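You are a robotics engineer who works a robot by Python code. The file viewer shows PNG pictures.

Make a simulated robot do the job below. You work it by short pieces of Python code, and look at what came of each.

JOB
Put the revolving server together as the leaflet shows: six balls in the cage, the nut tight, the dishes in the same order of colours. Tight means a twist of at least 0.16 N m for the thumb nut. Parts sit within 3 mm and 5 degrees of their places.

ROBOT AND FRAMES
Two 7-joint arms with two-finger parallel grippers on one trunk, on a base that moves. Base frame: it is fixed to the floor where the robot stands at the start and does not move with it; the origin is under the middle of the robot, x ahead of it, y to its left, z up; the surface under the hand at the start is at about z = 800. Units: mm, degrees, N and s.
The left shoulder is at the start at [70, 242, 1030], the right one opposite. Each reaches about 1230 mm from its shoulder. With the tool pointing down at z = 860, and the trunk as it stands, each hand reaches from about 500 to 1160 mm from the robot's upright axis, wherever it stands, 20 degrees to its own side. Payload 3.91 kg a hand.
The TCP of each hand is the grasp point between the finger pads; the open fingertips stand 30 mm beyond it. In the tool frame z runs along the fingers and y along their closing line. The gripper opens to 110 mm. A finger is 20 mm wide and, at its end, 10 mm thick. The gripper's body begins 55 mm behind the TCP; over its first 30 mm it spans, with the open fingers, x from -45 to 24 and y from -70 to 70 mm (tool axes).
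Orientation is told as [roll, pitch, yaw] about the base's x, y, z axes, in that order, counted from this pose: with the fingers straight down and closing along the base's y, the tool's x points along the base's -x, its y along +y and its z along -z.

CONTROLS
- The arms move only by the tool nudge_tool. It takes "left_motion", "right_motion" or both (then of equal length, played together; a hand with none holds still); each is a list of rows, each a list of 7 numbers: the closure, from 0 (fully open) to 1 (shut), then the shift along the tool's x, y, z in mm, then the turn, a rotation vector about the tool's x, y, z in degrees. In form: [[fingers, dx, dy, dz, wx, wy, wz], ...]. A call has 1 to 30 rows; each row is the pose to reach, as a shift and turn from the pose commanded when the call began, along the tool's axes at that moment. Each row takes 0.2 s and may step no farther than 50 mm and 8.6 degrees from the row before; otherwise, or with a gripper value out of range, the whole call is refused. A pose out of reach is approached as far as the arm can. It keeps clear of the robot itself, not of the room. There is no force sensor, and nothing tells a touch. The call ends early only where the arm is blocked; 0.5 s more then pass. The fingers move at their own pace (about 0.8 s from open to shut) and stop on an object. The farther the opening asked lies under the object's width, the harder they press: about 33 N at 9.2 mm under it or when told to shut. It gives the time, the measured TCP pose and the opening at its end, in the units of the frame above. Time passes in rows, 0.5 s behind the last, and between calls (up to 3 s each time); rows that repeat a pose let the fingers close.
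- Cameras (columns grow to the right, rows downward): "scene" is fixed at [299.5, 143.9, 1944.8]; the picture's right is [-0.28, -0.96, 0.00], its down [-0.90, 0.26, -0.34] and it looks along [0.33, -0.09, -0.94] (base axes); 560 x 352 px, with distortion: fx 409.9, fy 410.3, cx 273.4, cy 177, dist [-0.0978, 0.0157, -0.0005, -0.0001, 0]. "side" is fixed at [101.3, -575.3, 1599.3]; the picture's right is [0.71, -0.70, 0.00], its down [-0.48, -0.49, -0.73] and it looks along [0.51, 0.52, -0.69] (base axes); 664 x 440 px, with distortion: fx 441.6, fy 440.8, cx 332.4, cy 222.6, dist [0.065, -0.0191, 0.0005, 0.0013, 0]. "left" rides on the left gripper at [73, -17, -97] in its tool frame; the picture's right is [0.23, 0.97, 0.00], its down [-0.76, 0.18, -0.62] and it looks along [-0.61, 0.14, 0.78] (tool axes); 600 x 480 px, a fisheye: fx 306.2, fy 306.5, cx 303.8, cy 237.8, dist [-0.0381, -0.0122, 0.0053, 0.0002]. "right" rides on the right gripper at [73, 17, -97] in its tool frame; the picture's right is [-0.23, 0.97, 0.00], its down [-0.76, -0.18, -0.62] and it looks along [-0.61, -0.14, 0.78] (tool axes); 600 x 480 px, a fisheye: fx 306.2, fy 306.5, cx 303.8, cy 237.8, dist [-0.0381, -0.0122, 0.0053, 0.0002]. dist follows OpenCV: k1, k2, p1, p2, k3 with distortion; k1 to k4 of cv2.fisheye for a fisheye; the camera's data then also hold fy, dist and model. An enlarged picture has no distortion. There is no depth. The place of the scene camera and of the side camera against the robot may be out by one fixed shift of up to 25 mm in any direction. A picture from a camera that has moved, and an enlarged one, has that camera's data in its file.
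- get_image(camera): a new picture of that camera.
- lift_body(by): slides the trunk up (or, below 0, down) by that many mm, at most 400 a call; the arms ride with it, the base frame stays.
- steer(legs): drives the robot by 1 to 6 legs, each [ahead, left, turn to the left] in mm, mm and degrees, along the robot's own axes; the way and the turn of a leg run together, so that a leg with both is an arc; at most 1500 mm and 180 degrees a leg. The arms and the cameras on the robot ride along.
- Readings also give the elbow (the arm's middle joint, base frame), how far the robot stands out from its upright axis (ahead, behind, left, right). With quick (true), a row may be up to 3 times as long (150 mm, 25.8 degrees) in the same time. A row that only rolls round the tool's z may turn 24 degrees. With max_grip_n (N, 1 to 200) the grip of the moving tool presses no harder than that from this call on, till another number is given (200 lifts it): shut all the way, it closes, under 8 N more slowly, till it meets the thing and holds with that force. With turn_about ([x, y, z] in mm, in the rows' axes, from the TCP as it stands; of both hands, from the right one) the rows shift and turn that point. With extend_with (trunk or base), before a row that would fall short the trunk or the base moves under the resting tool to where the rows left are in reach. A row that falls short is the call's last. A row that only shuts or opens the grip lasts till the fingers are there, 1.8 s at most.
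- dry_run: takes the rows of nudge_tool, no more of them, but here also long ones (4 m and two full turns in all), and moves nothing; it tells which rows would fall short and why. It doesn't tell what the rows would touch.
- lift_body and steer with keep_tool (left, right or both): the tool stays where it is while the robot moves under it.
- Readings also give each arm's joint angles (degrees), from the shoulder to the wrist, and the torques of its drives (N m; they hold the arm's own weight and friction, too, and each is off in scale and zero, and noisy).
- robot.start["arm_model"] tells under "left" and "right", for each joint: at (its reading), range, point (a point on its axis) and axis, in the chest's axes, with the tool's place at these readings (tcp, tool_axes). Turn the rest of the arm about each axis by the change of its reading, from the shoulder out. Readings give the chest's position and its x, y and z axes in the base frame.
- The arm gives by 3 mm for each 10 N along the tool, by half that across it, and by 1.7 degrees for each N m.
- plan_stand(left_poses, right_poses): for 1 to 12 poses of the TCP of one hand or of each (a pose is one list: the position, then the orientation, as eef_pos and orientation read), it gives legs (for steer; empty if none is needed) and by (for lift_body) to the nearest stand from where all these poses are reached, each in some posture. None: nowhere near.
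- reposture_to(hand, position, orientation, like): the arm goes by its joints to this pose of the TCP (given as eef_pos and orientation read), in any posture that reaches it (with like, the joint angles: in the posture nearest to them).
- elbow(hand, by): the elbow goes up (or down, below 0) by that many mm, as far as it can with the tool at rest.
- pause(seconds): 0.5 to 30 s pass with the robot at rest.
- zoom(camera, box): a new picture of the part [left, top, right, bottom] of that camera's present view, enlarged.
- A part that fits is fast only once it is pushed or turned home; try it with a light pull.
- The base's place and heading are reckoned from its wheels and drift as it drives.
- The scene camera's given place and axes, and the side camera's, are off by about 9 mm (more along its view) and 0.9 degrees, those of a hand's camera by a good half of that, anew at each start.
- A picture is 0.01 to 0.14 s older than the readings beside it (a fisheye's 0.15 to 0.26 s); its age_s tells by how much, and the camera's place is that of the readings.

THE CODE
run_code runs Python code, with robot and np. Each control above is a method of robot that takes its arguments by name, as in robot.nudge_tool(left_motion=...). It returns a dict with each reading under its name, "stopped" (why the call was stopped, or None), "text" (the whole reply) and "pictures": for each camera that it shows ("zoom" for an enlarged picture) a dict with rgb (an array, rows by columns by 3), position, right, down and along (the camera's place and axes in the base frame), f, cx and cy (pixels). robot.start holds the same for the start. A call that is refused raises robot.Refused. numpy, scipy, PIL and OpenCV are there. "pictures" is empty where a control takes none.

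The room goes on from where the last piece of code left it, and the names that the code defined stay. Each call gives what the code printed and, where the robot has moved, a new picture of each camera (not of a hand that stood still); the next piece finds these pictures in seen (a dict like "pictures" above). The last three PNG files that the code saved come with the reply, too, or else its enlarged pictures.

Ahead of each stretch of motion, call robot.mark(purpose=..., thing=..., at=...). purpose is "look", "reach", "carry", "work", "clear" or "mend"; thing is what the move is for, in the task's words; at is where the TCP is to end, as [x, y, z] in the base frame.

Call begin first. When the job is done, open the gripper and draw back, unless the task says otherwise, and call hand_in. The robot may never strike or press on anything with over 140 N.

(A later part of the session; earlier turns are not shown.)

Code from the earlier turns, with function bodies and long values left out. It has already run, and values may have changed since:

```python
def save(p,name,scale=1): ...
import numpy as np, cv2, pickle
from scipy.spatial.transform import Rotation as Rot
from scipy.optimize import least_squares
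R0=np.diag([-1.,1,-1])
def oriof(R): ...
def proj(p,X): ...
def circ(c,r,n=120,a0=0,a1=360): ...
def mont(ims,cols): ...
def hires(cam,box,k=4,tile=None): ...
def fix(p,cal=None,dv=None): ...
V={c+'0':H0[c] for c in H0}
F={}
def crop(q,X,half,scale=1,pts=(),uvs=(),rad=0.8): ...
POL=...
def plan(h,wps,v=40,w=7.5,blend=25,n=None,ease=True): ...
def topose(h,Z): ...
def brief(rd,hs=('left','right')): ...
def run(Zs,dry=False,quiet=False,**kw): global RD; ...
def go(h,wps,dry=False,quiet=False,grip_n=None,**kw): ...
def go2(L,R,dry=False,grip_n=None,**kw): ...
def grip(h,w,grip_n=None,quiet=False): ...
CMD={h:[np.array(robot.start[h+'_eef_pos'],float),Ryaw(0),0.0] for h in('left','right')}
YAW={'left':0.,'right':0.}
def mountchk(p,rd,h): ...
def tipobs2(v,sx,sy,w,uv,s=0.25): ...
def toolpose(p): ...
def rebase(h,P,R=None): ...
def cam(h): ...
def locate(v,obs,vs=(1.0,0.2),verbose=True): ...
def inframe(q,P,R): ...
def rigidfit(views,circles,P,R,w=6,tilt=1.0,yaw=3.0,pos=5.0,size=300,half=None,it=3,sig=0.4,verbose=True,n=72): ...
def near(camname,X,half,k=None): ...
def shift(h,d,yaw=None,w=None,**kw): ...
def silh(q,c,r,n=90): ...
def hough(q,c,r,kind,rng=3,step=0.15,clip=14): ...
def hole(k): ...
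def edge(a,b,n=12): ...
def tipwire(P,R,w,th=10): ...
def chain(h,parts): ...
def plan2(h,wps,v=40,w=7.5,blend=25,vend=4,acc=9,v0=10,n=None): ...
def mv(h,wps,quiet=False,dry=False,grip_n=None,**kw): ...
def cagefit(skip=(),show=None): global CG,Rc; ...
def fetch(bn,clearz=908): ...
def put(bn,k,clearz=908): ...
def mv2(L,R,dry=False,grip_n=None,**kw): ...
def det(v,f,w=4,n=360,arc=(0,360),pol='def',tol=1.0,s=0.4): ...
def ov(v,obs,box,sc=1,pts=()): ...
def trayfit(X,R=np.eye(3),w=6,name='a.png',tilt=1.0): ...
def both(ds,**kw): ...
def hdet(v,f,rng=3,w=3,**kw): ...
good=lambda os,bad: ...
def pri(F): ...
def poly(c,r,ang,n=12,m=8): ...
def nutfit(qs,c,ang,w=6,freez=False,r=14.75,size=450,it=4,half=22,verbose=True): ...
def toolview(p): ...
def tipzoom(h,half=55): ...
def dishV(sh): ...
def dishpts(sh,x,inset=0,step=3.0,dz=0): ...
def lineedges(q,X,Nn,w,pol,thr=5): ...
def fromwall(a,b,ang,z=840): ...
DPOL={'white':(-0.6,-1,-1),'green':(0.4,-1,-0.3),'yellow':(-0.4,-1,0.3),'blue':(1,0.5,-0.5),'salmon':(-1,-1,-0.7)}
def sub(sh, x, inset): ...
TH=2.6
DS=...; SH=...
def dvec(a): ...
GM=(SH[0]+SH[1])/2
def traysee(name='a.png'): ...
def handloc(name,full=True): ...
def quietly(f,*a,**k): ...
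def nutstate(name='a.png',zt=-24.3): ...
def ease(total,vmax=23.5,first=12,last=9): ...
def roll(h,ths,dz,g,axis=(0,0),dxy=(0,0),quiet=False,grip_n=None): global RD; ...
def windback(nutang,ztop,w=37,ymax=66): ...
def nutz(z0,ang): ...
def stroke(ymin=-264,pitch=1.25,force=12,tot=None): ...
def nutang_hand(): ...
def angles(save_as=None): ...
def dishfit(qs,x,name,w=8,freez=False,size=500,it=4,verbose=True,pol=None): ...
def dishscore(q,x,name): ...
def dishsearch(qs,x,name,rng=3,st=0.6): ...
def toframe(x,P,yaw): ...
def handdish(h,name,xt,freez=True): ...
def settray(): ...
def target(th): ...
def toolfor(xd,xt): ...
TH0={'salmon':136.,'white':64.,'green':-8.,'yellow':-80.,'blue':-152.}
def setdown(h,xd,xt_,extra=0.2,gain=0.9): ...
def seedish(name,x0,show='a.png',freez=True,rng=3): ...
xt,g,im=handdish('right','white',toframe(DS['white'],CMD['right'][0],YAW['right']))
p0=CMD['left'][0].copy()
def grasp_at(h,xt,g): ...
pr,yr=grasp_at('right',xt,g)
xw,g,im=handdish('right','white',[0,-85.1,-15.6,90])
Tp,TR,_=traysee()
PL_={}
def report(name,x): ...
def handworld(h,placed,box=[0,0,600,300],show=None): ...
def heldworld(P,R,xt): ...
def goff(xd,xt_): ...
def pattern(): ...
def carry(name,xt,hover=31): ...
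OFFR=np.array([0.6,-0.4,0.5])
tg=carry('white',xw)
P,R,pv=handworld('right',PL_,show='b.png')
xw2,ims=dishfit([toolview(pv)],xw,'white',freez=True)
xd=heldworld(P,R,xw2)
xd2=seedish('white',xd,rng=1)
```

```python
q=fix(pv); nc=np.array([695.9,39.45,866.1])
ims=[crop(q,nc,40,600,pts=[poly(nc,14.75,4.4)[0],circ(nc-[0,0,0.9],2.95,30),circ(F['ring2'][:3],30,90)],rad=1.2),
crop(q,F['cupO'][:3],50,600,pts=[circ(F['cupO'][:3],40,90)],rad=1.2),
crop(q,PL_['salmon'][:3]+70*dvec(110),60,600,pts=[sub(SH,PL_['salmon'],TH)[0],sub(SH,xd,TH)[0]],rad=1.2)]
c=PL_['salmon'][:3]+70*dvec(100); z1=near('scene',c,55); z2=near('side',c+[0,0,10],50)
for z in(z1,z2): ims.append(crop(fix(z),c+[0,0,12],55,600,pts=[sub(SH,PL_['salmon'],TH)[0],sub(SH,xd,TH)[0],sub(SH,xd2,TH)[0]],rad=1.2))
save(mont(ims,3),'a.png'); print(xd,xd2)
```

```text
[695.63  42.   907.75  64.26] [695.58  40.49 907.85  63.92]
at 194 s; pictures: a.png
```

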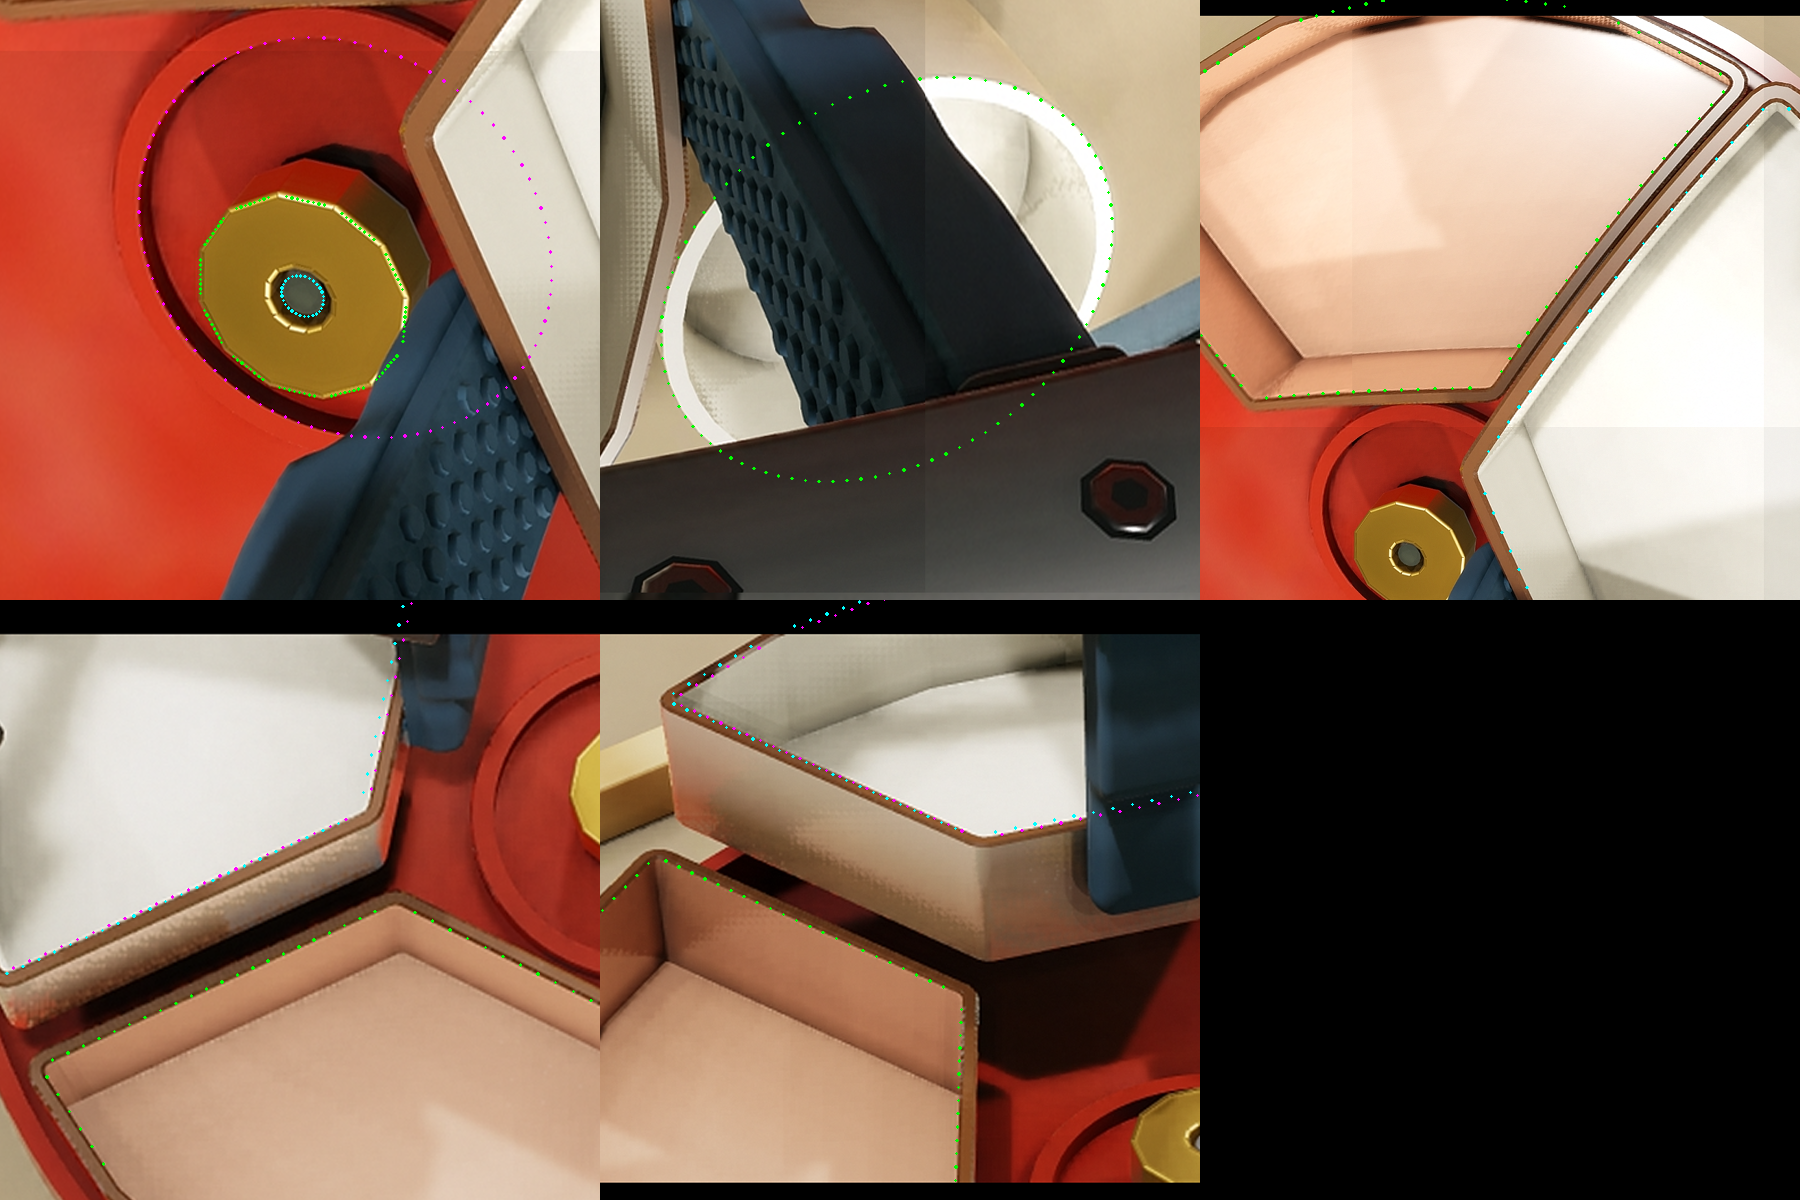

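```python
P,R,pv=handworld('right',PL_); print(pv['age_s']); goff(heldworld(P,R,xw2),tg)
r=robot.pause(seconds=0.5); print(r['right_eef_pos'])
P,R,pv=handworld('right',PL_); print(pv['age_s']); xd=heldworld(P,R,xw2); goff(xd,tg)
xd2=seedish('white',xd2,rng=1); goff(xd2,tg)
```

```text
dv [-1.49  1.14  0.91 -0.02  0.   -0.04] inl 370 / 387 tool [732.97 118.62 924.34] [  0.02   0.16 -25.69] cmd [732.94 117.15 924.08] -25.685927334946484
0.186
off radial 1.44 side 1.43 z 30.77 angle -0.02
[734.5, 117.7, 924.4]
dv [-0.97 -0.42  0.95  0.    0.   -0.05] inl 376 / 389 tool [733.57 117.16 924.26] [  0.02   0.17 -25.7 ] cmd [732.94 117.15 924.08] -25.685927334946484
0.197
off radial 0.38 side 0.26 z 30.70 angle -0.03
white [695.67  40.53 907.76  63.93] med 0.27 inl 97 / 112
off radial 0.13 side 0.27 z 30.79 angle -0.35
at 195 s; pictures: scene, side, a.png
```

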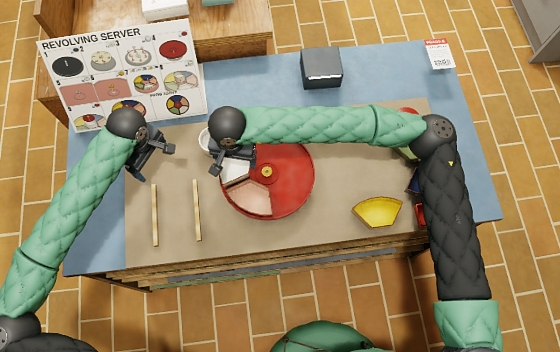

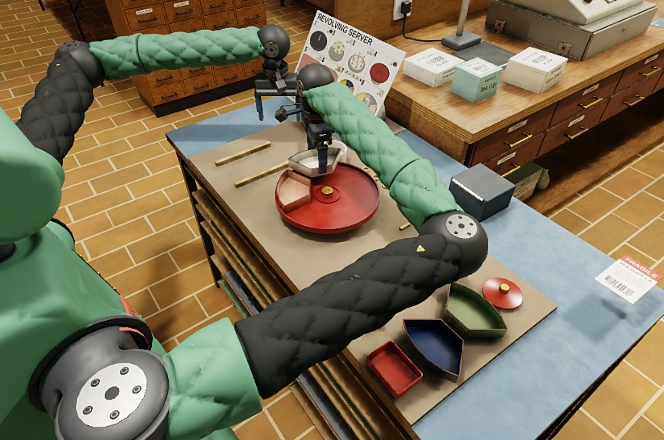

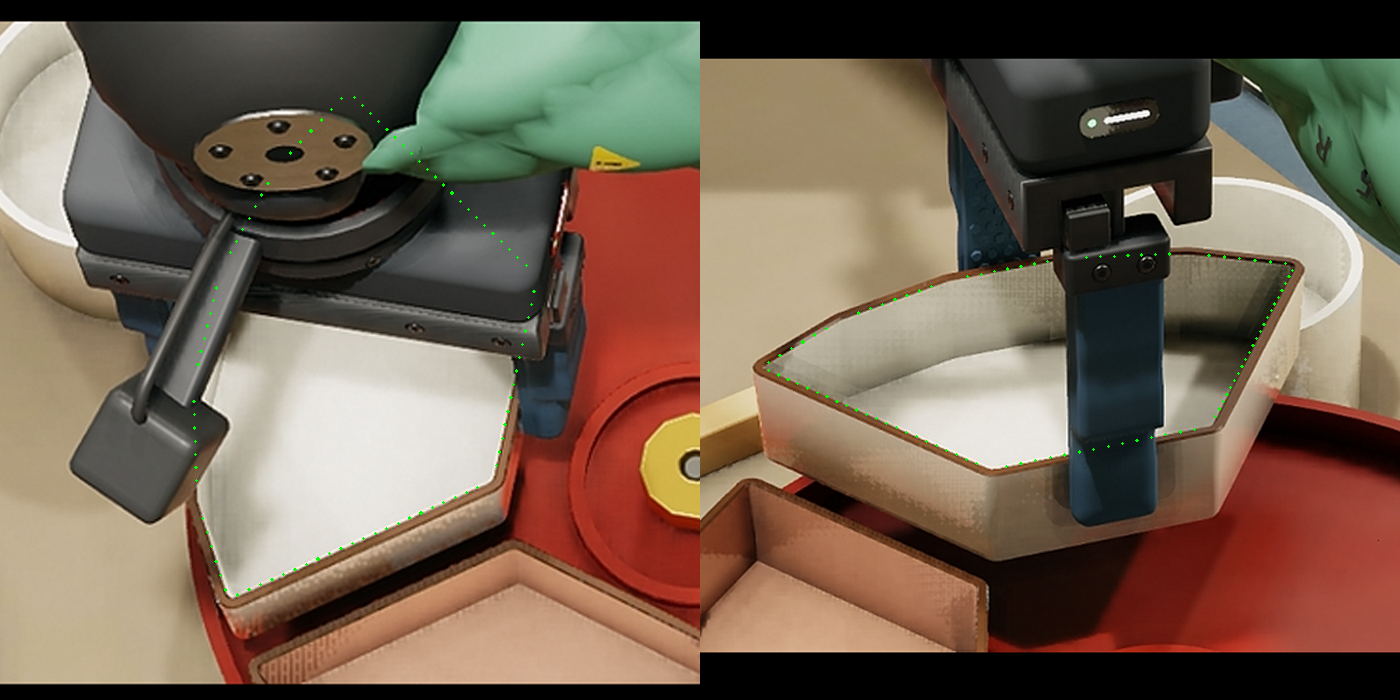

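```python
import inspect
p0=CMD['right'][0].copy()
robot.mark(purpose='carry',thing='white dish',at=list(p0+[0,0,-30.9]))
r=mv('right',[(p0+[0,0,-30.9],None,None)],v=6,v0=3,acc=2,vend=1.5)
xd=seedish('white',tg); goff(xd,tg); report('white',xd)
```

```text
right t 196.8 pos [735.8 117.8 893.2] ori [0.0, 0.0, -25.8] w 85.6 err [2.86 0.65 0.02]
    q [89.7, 17.1, -81.9, 96.7, -89.9, 97.6, -74.6] tq [54.89, -1.49, 15.2, -1.38, 0.33, -0.06, -0.25]
white [695.97  39.75 877.22  64.  ] med 0.22 inl 105 / 115
off radial -0.45 side -0.22 z 0.24 angle -0.27
white angle 64.00 radial 0.25 side 0.18 height 27.74
at 197 s; pictures: scene, right, side, a.png
```

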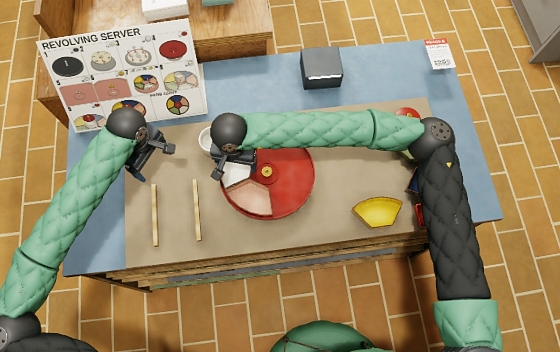

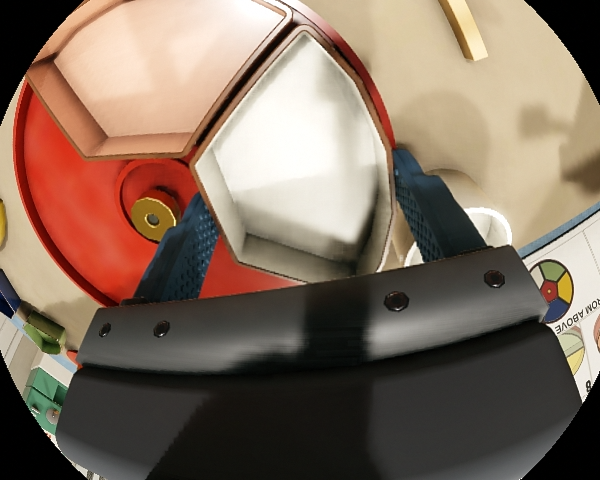

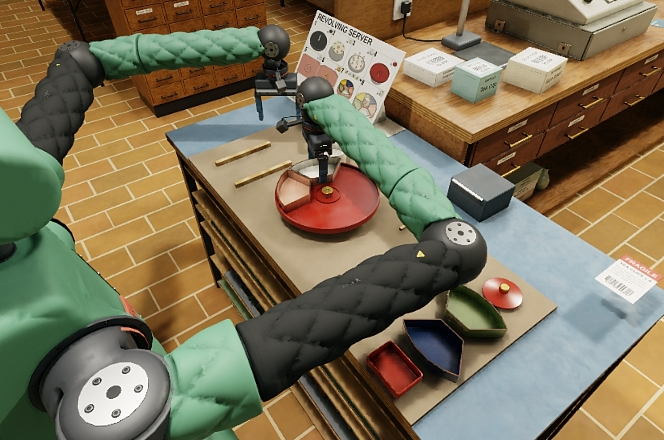

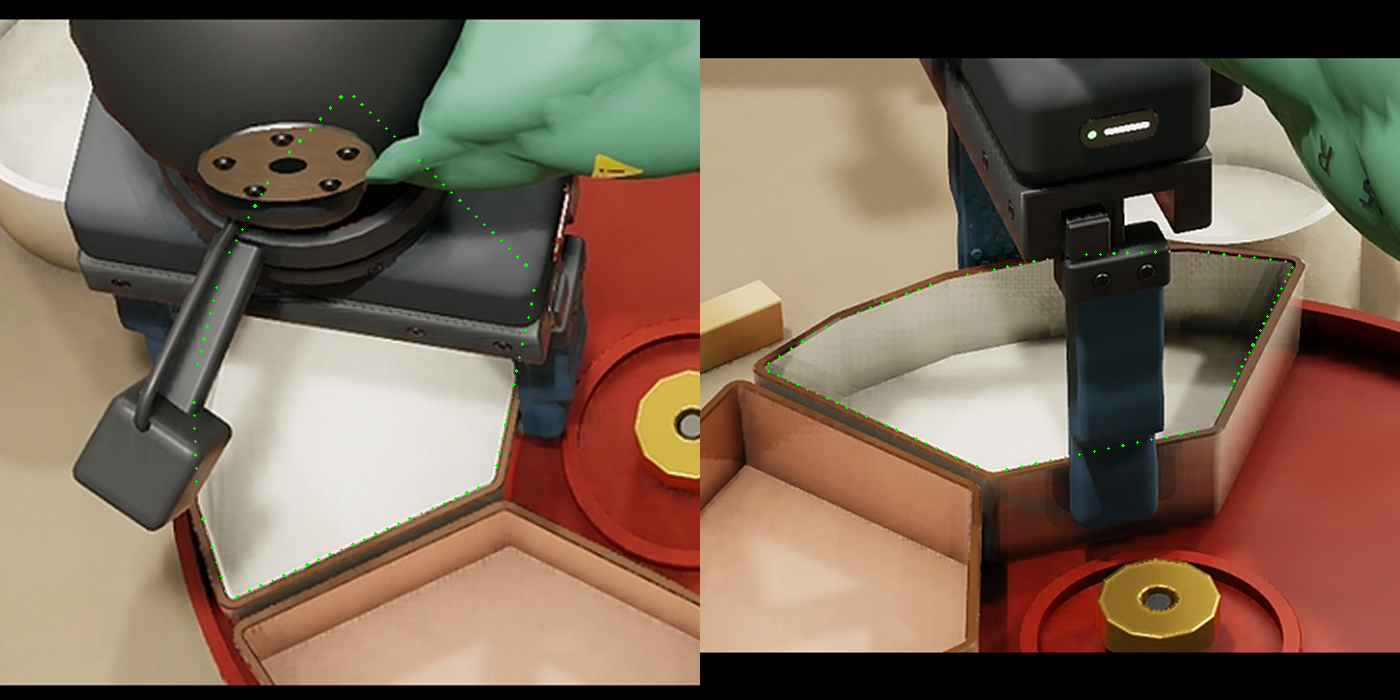

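```python
PL_['white']=xd.copy()
p0=CMD['right'][0].copy()
xg=np.array(DS['green'],float); gg=xg[:3]+GM*dvec(xg[3]); print(gg, OFFR)
Rw=[((p0[0],p0[1],934),YAW['right'],97),((gg[0],gg[1],934),-98.5,96),((gg[0],gg[1],884),-98.5,96)]
r=mv('right',Rw,dry=True,blend=[14,22],w=8); print(r['text'][:200])
robot.mark(purpose='clear',thing='white dish',at=[p0[0],p0[1],934])
grip('right',97)
z1=near('side',Tp+[0,0,20],150); save(z1['rgb'],'a.png')
```

```text
[ 665.33 -411.16  839.16] [ 0.6 -0.4  0.5]
every row is in reach
every row is in reach
right t 197.6 pos [734.9 117.5 893.9] ori [0.0, 0.1, -25.8] w 97.5 err [1.96 0.35 0.72]
    q [89.7, 17.0, -81.9, 96.6, -89.8, 97.7, -74.7] tq [53.34, -1.65, 15.33, -1.78, 0.35, 0.04, -0.29]
at 198 s; pictures: scene, right, side, a.png
```

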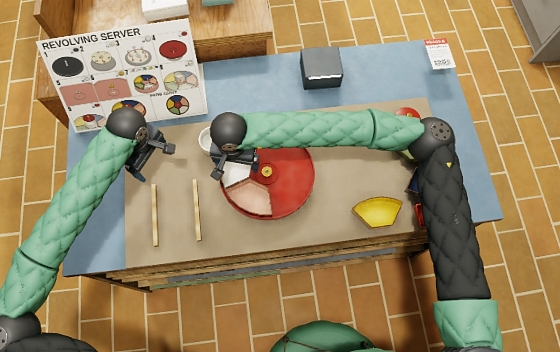

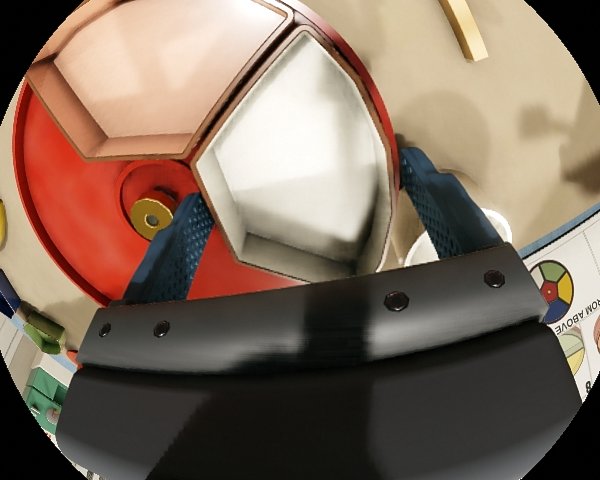

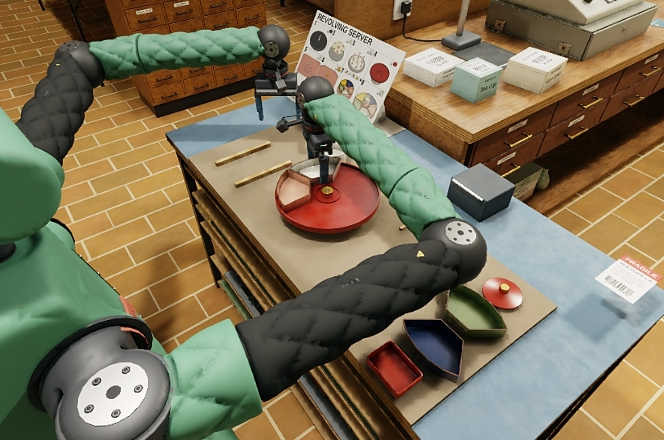

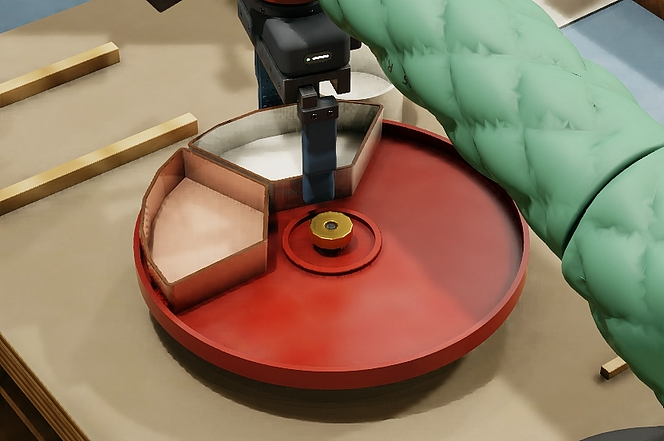

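```python
robot.mark(purpose='reach',thing='green dish',at=[gg[0],gg[1],854.8])
r=mv('right',Rw,blend=[14,22],w=8,v=40,v0=8,vend=5)
robot.pause(seconds=0.5)
xt,g,im=handdish('right','green',[0,-85.16,-44.8,90])
xs=seedish('salmon',PL_['salmon'],show=None); report('salmon',xs)
xw_=seedish('white',PL_['white'],show=None); report('white',xw_)
save(im,'a.png')
```

```text
right t 202.6 pos [ 666.9 -410.8  884.8] ori [-0.1, 0.2, -98.4] w 96.4 err [1.57 0.36 0.8 ]
    q [86.2, 70.4, -78.8, 116.1, -88.1, 97.0, -36.0] tq [34.59, 1.51, 14.14, -1.94, 0.24, 0.06, -0.26]
green [ -0.91 -85.57 -45.69  89.78] med 0.23 inl 78 / 78
  grasp centre in tool [ -0.58  -0.41 -45.69] angle 89.77581594974032
salmon [695.96  40.56 876.83 136.3 ] med 0.22 inl 174 / 182
salmon angle 136.30 radial 0.82 side -0.77 height 27.35
white [696.96  39.74 876.73  64.22] med 0.14 inl 177 / 182
white angle 64.22 radial 0.68 side -0.71 height 27.26
at 203 s; pictures: scene, right, side, a.png
```

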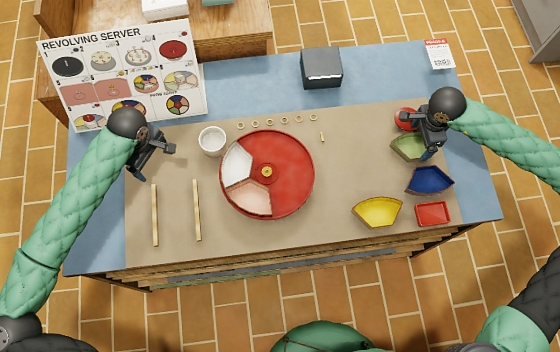

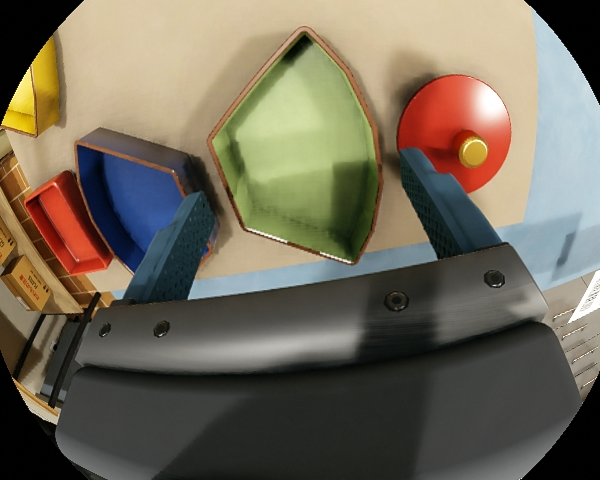

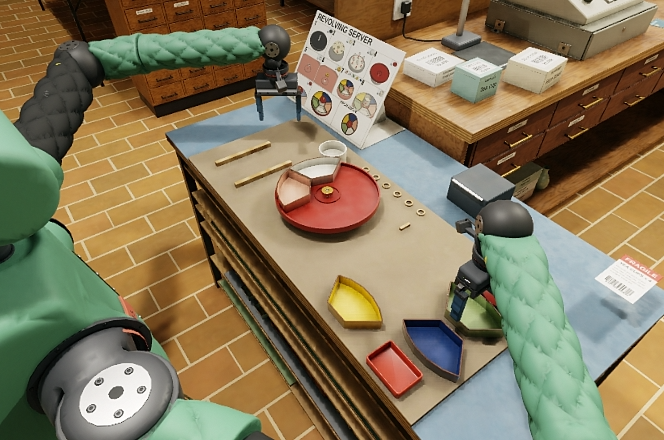

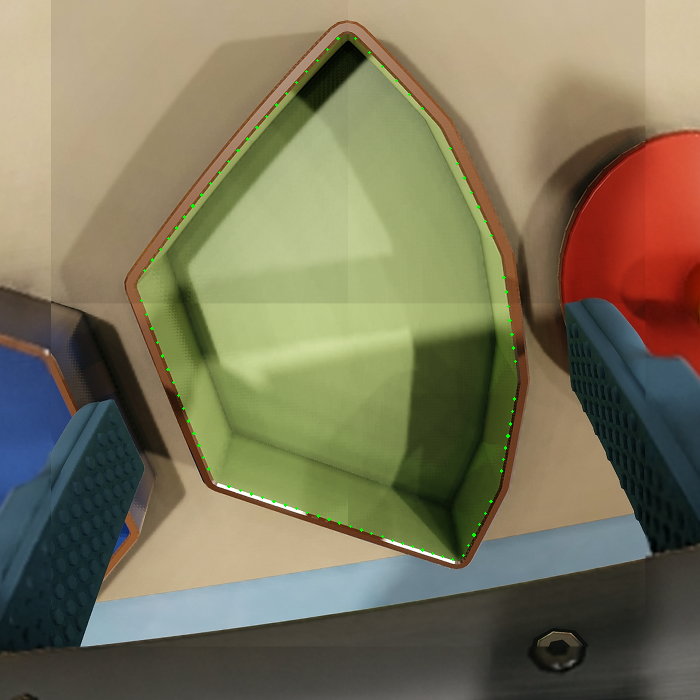

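```python
lidv1=hires('right',[380,55,530,205],tile=(75,75)); lidv1_cmd=(CMD['right'][0].copy(),YAW['right'])
pos,yaw=grasp_at('right',xt,g); print(pos,yaw)
pos[:2]=CMD['right'][0][:2]+(pos[:2]-CMD['right'][0][:2])*0.5; pos[2]=854.3
r=mv('right',[(pos,yaw,None)],v=10,v0=5,acc=3,vend=2.5)
grip('right',0,grip_n=20)
xg2,g2,im=handdish('right','green',[0,-85.16,-15.6,90])
save(im,'a.png')
```

```text
[ 665.08 -410.65  853.91] -98.72418405025968
right t 204.6 pos [ 666.7 -411.7  854.8] ori [-0.1, 0.3, -98.8] w 96.4 err [ 1.5 -0.8  0.5]
    q [83.9, 70.6, -79.6, 116.3, -89.9, 94.8, -35.7] tq [34.0, 2.97, 14.37, -1.31, 0.25, -0.04, -0.27]
right t 205.6 pos [ 666.8 -411.9  855.2] ori [-0.1, 0.3, -98.8] w 85.6 err [ 1.6 -1.   0.9]
    q [83.9, 70.6, -79.5, 116.3, -89.9, 94.8, -35.7] tq [34.69, 2.09, 14.72, -1.06, 0.18, 0.08, -0.25]
green [ -0.93 -85.15 -16.16  90.22] med 0.23 inl 75 / 76
  grasp centre in tool [ -1.26   0.01 -16.16] angle 90.22281412951145
at 206 s; pictures: scene, right, side, a.png
```

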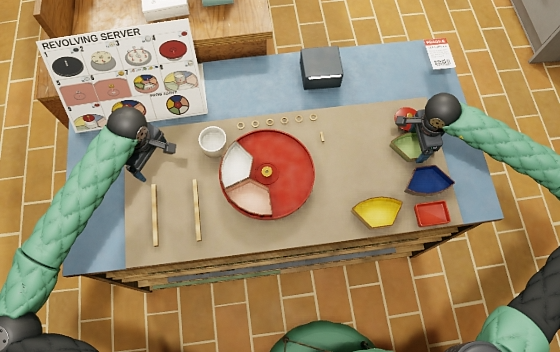

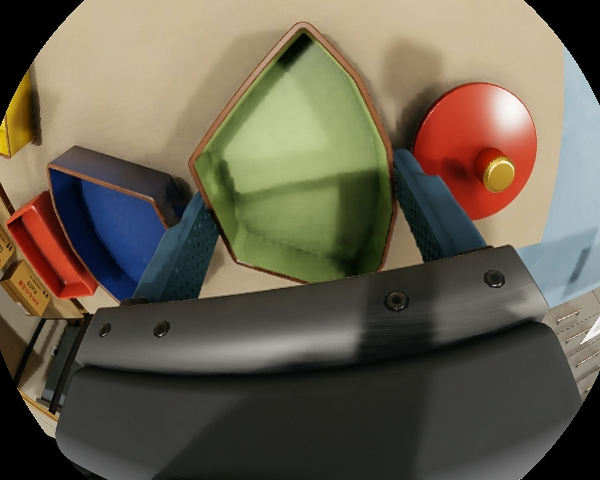

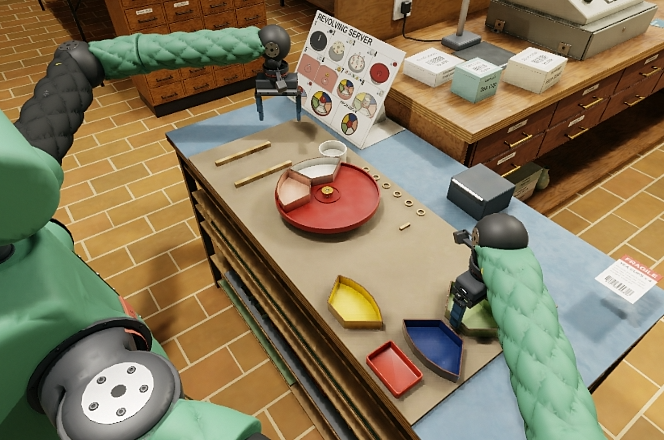

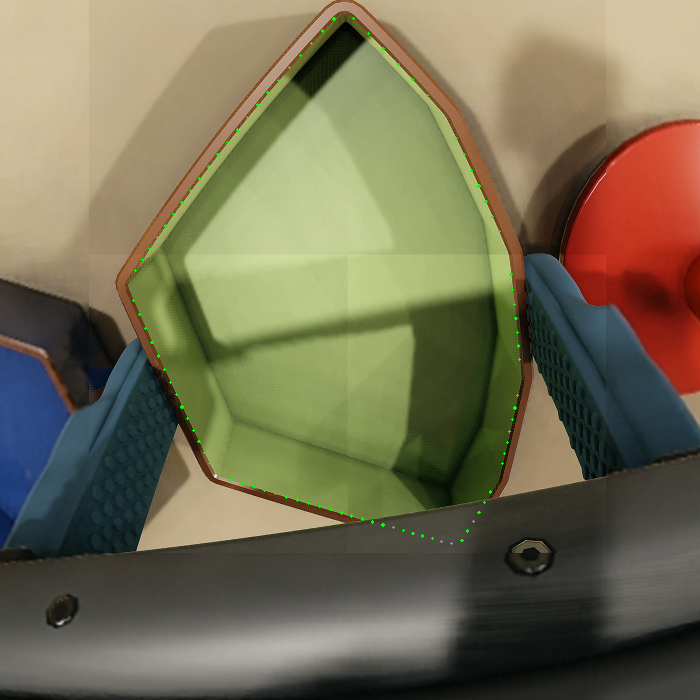

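```python
lidv2=hires('right',[400,70,550,220],tile=(75,75)); lidv2_cmd=(CMD['right'][0].copy(),YAW['right'])
PL_['salmon']=xs.copy(); PL_['white']=xw_.copy()
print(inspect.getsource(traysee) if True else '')
out=traysee(); print(Tp, out[0], pattern())
```

```text
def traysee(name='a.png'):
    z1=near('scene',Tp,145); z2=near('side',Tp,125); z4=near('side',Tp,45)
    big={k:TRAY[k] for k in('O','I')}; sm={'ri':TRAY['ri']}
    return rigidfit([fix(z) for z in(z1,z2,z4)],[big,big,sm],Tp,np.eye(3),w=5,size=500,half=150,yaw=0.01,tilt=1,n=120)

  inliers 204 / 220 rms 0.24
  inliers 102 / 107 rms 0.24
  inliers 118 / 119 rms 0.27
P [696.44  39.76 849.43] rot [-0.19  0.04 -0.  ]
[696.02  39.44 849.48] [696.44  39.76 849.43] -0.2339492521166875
at 206 s; pictures: 636_zoom.png, 637_zoom.png, 638_zoom.png
```

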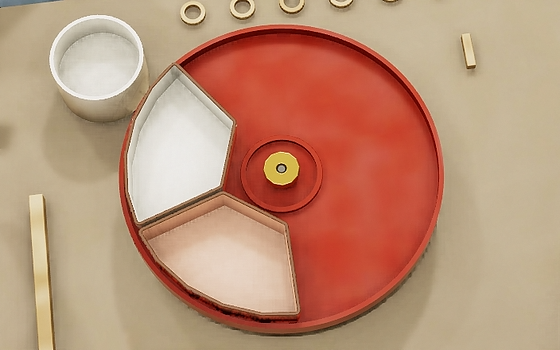

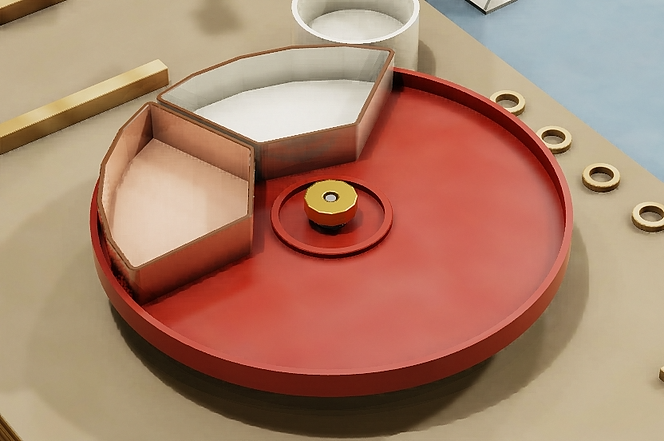

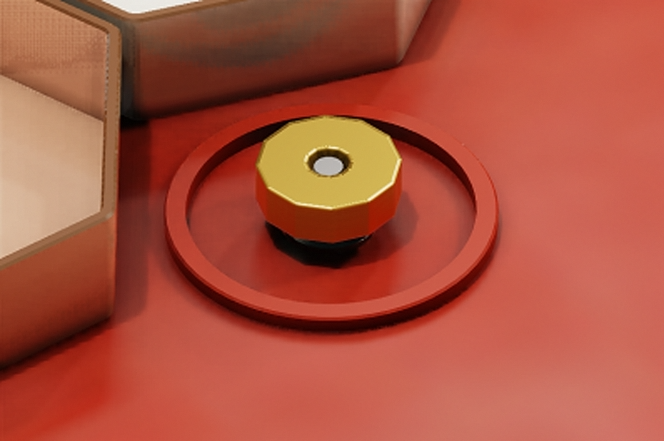

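```python
Tp,TR=out[0],out[1]; settray()
report('salmon',PL_['salmon']); report('white',PL_['white']); print(pattern())
tg=carry('green',xg2)
robot.pause(seconds=0.5)
P,R,pv=handworld('right',PL_)
xg3,g3,im=handdish('right','green',xg2)
xd=heldworld(P,R,xg3); goff(xd,tg)
xd2=seedish('green',xd); goff(xd2,tg)
```

```text
()
salmon angle 136.30 radial 0.90 side -0.25 height 27.40
white angle 64.22 radial 0.21 side -0.47 height 27.30
0.01807721642386184
every row is in reach
right t 210.5 pos [780.4  25.5 923.4] ori [-0.1, -0.2, -98.3] w 85.6 err [-0.28 -1.49 -0.19]
    q [91.3, 24.3, -80.9, 95.6, -88.2, 99.3, -10.1] tq [54.62, -1.18, 15.72, -1.61, 0.38, -0.01, -0.3]
dv [-2.28 -1.59  0.91  0.15  0.07  0.  ] inl 343 / 352 tool [779.11  25.72 923.97] [ -0.27   0.04 -98.23] cmd [780.68  26.99 923.59] -98.20473691308763
green [ -0.89 -85.16 -16.19  90.24] med 0.30 inl 71 / 74
  grasp centre in tool [ -1.24   0.   -16.19] angle 90.23593627125388
off radial -2.11 side -1.17 z 30.86 angle -0.02
green [694.73  38.89 907.6   -8.04] med 0.29 inl 100 / 112
off radial -2.27 side -1.18 z 30.67 angle -0.06
at 211 s; pictures: scene, right, side, a.png
```

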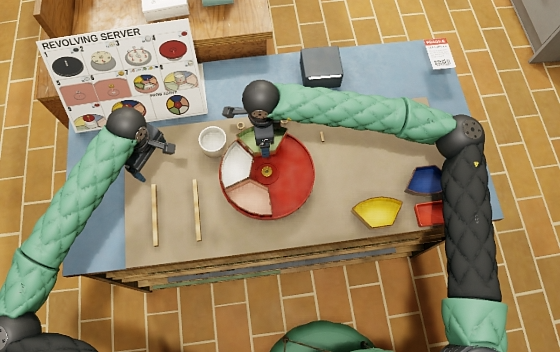

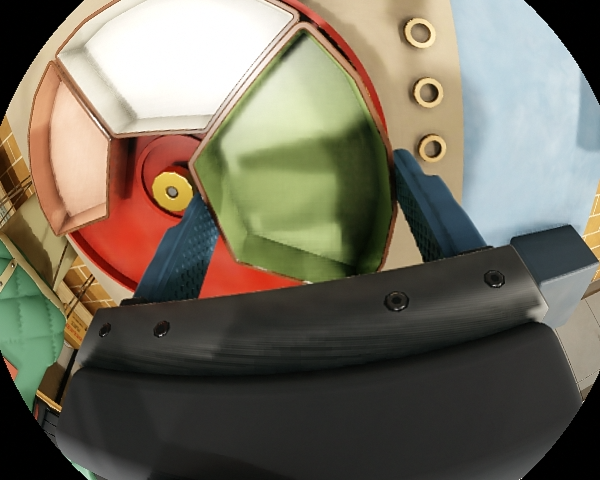

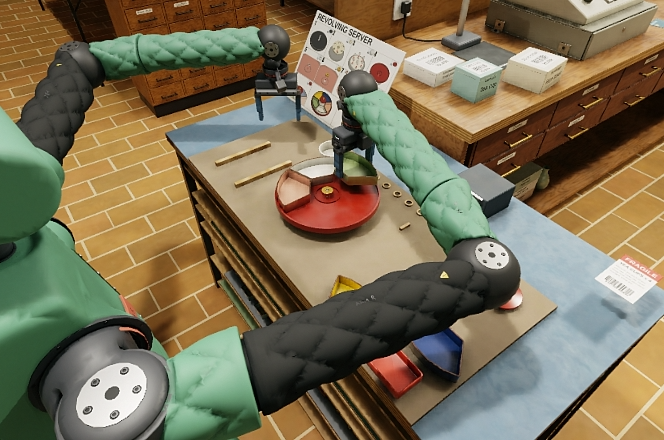

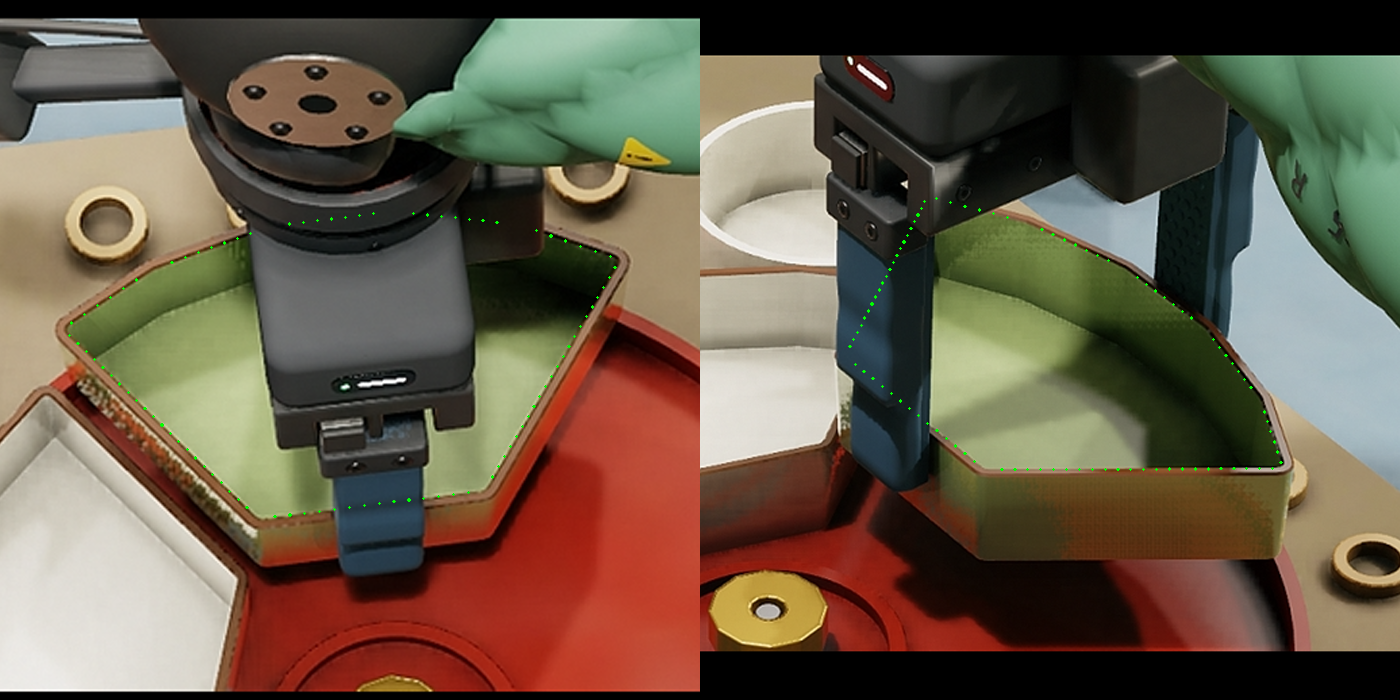

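```python
xm=(xd+xd2)/2
robot.mark(purpose='carry',thing='green dish',at=list(CMD['right'][0]+[1.6,0.6,-30.9]))
r=setdown('right',xm,tg,extra=0.25,gain=0.7)
xd=seedish('green',tg); goff(xd,tg); report('green',xd)
xw_=seedish('white',PL_['white'],show=None); report('white',xw_)
```

```text
correction [  2.33   0.86 -30.76] 0.038480469821138286
right t 213.1 pos [781.9  26.3 893.3] ori [-0.2, -0.1, -98.3] w 85.6 err [-0.42 -1.29  0.72]
    q [89.6, 24.3, -82.0, 95.5, -89.9, 97.6, -10.5] tq [53.02, -1.54, 14.55, -1.25, 0.23, 0.05, -0.28]
green [697.8   38.85 876.8   -7.82] med 0.25 inl 90 / 98
off radial 0.77 side -0.46 z -0.13 angle 0.16
green angle -7.82 radial 1.47 side -0.71 height 27.37
white [696.17  40.08 876.63  64.16] med 0.16 inl 166 / 168
white angle 64.16 radial 0.18 side 0.38 height 27.20
at 213 s; pictures: scene, right, side, a.png
```

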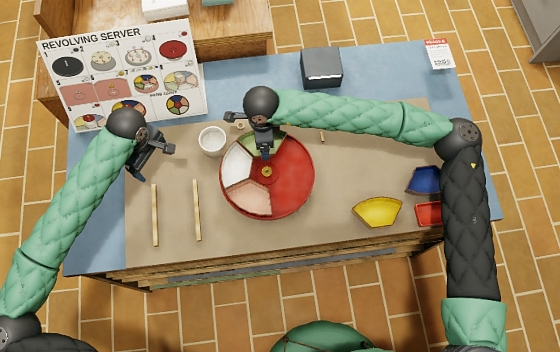

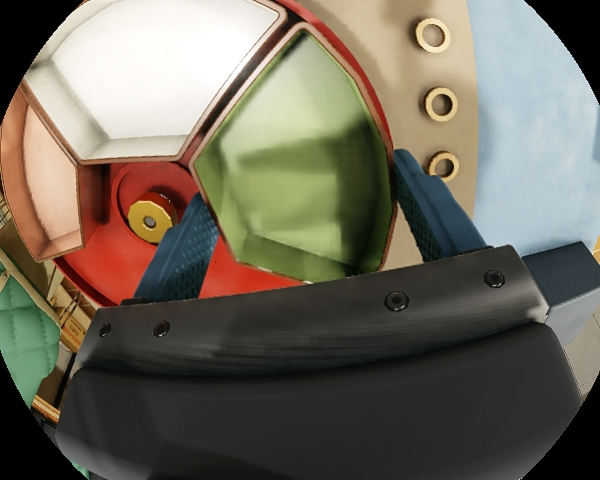

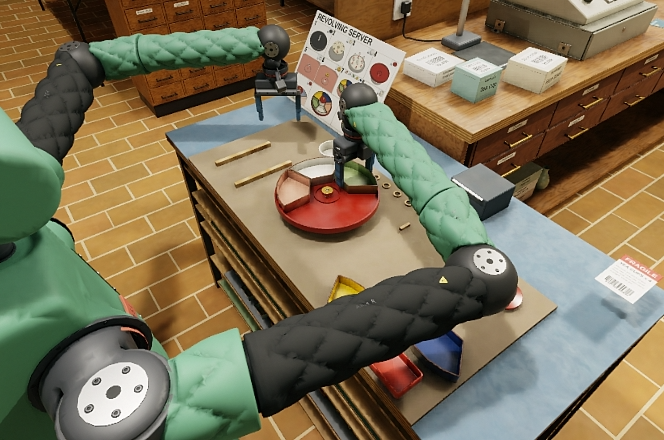

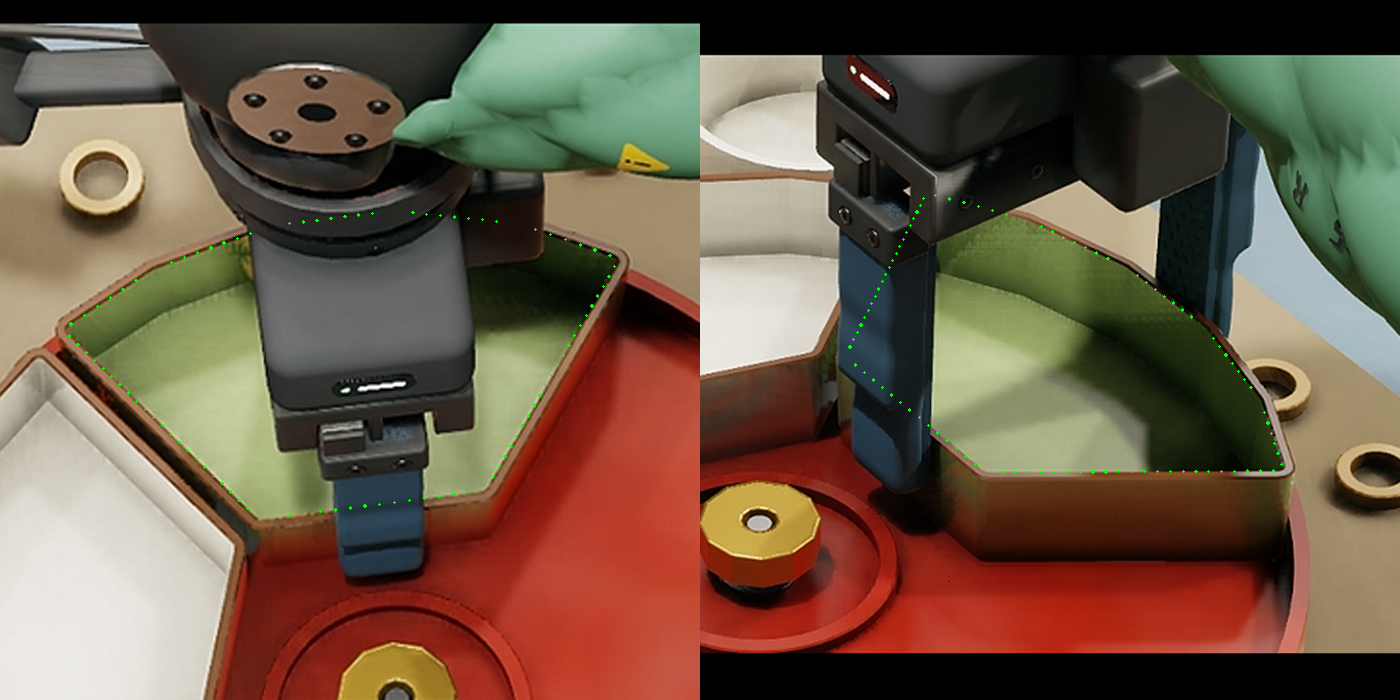

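```python
PL_['green']=xd.copy()
p0=CMD['right'][0].copy()
xy_=np.array(DS['yellow'],float); gg=xy_[:3]+GM*dvec(xy_[3]); print(gg)
Rw=[((p0[0],p0[1],934),YAW['right'],97),((gg[0],gg[1],934),-98.5,97),((gg[0],gg[1],884),-98.5,97)]
r=mv('right',Rw,dry=True,blend=[14,22],w=8)
assert 'every row is in reach' in r['text']
robot.mark(purpose='clear',thing='green dish',at=[p0[0],p0[1],934])
r=grip('right',97)
robot.mark(purpose='reach',thing='yellow dish',at=[gg[0],gg[1],854.5])
r=mv('right',Rw,blend=[14,22],w=8,v=40,v0=8,vend=5)
robot.pause(seconds=0.5)
xt,g,im=handdish('right','yellow',[0,-85.16,-44.8,90])
out=traysee(); Tp,TR=out[0],out[1]; settray()
for k in PL_:
    PL_[k]=seedish(k,PL_[k],show=None); report(k,PL_[k])
print(pattern())
save(im,'a.png')
```

```text
[ 505.19 -230.56  839.16]
every row is in reach
right t 213.7 pos [783.2  27.1 890.9] ori [0.0, -0.2, -98.3] w 97.4 err [ 0.88 -0.49 -1.68]
    q [89.6, 24.3, -82.1, 95.7, -90.2, 97.6, -10.4] tq [54.73, -0.84, 14.87, -1.25, 0.21, 0.02, -0.21]
right t 218.0 pos [ 507.1 -229.   883.9] ori [0.1, -0.1, -98.3] w 97.4 err [ 1.91  1.56 -0.1 ]
    q [85.7, 62.3, -77.3, 139.5, -85.1, 97.3, -4.4] tq [31.66, 0.95, 10.51, -3.0, 0.2, 0.09, -0.23]
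yellow [ -0.69 -85.88 -44.7   89.78] med 0.06 inl 82 / 83
  grasp centre in tool [ -0.37  -0.72 -44.7 ] angle 89.77977269340715
  inliers 164 / 181 rms 0.29
  inliers 49 / 56 rms 0.34
  inliers 113 / 117 rms 0.25
P [695.53  40.49 849.34] rot [-0.14  0.14 -0.  ]
salmon [695.01  41.19 876.91 136.3 ] med 0.23 inl 176 / 183
salmon angle 136.30 radial 0.86 side -0.14 height 27.58
white [695.93  40.47 876.68  64.15] med 0.15 inl 178 / 182
white angle 64.15 radial 0.16 side -0.37 height 27.34
green [697.64  39.45 876.73  -8.1 ] med 0.26 inl 152 / 169
green angle -8.10 radial 2.24 side -0.73 height 27.39
-0.1572510726212215
at 219 s; pictures: scene, right, side, a.png
```

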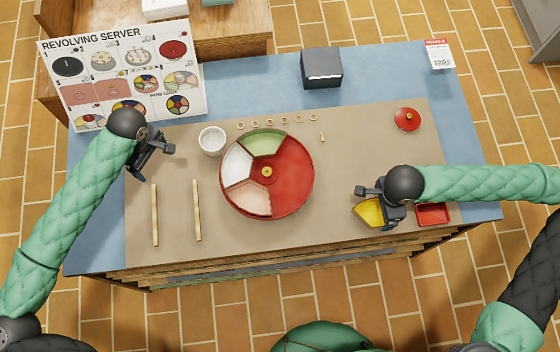

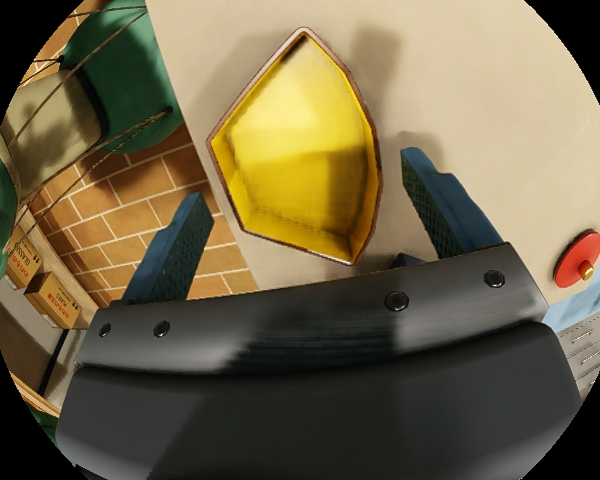

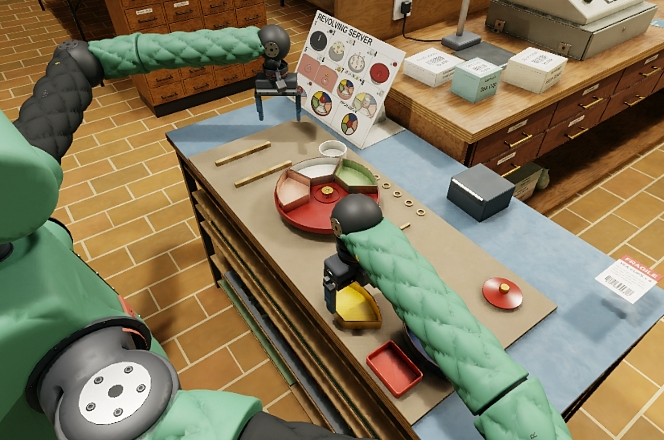

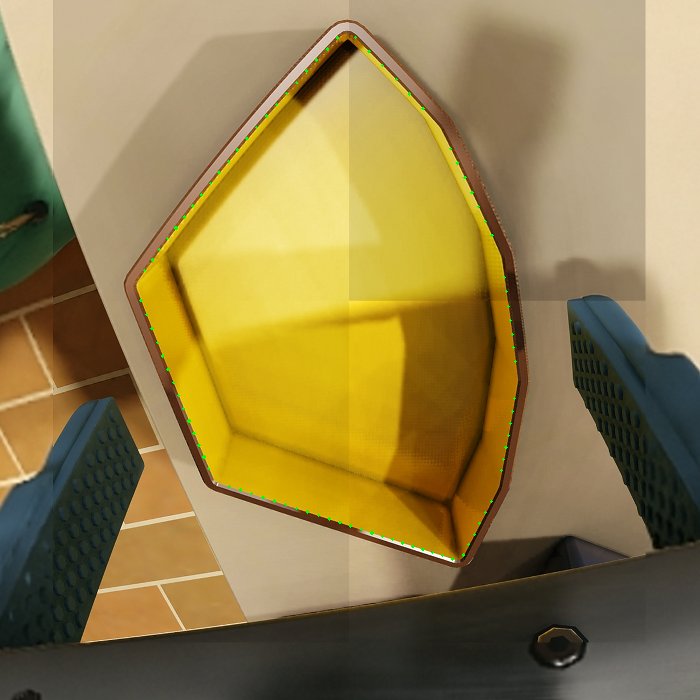

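```python
pos,yaw=grasp_at('right',xt,g); print(pos,yaw)
pos[:2]=CMD['right'][0][:2]+(pos[:2]-CMD['right'][0][:2])*0.4; pos[2]=854.6
r=mv('right',[(pos,yaw,None)],v=10,v0=5,acc=3,vend=2.5)
r=grip('right',0,grip_n=20)
xy2,g2,im=handdish('right','yellow',[0,-85.16,-15.6,90])
out=traysee()
save(im,'a.png')
```

```text
[ 504.66 -230.19  854.9 ] -98.72022730659285
right t 220.1 pos [ 506.6 -231.   855.3] ori [0.0, -0.2, -98.8] w 97.4 err [ 1.62 -0.59  0.7 ]
    q [83.1, 62.7, -78.6, 139.9, -88.5, 95.9, -4.2] tq [31.64, 1.91, 10.92, -1.61, 0.23, 0.02, -0.24]
right t 221.2 pos [ 506.3 -231.   855.6] ori [-0.1, -0.3, -98.8] w 85.4 err [ 1.32 -0.59  1.  ]
    q [83.1, 62.6, -78.6, 139.8, -88.3, 96.0, -4.2] tq [30.96, 0.96, 10.41, -1.37, 0.17, -0.14, -0.25]
yellow [ -0.81 -85.18 -16.98  90.26] med 0.14 inl 78 / 79
  grasp centre in tool [ -1.2   -0.02 -16.98] angle 90.26098960254683
  inliers 163 / 180 rms 0.28
  inliers 54 / 60 rms 0.35
  inliers 115 / 117 rms 0.24
P [695.58  40.46 849.35] rot [-0.15  0.11 -0.  ]
at 221 s; pictures: scene, right, side, a.png
```

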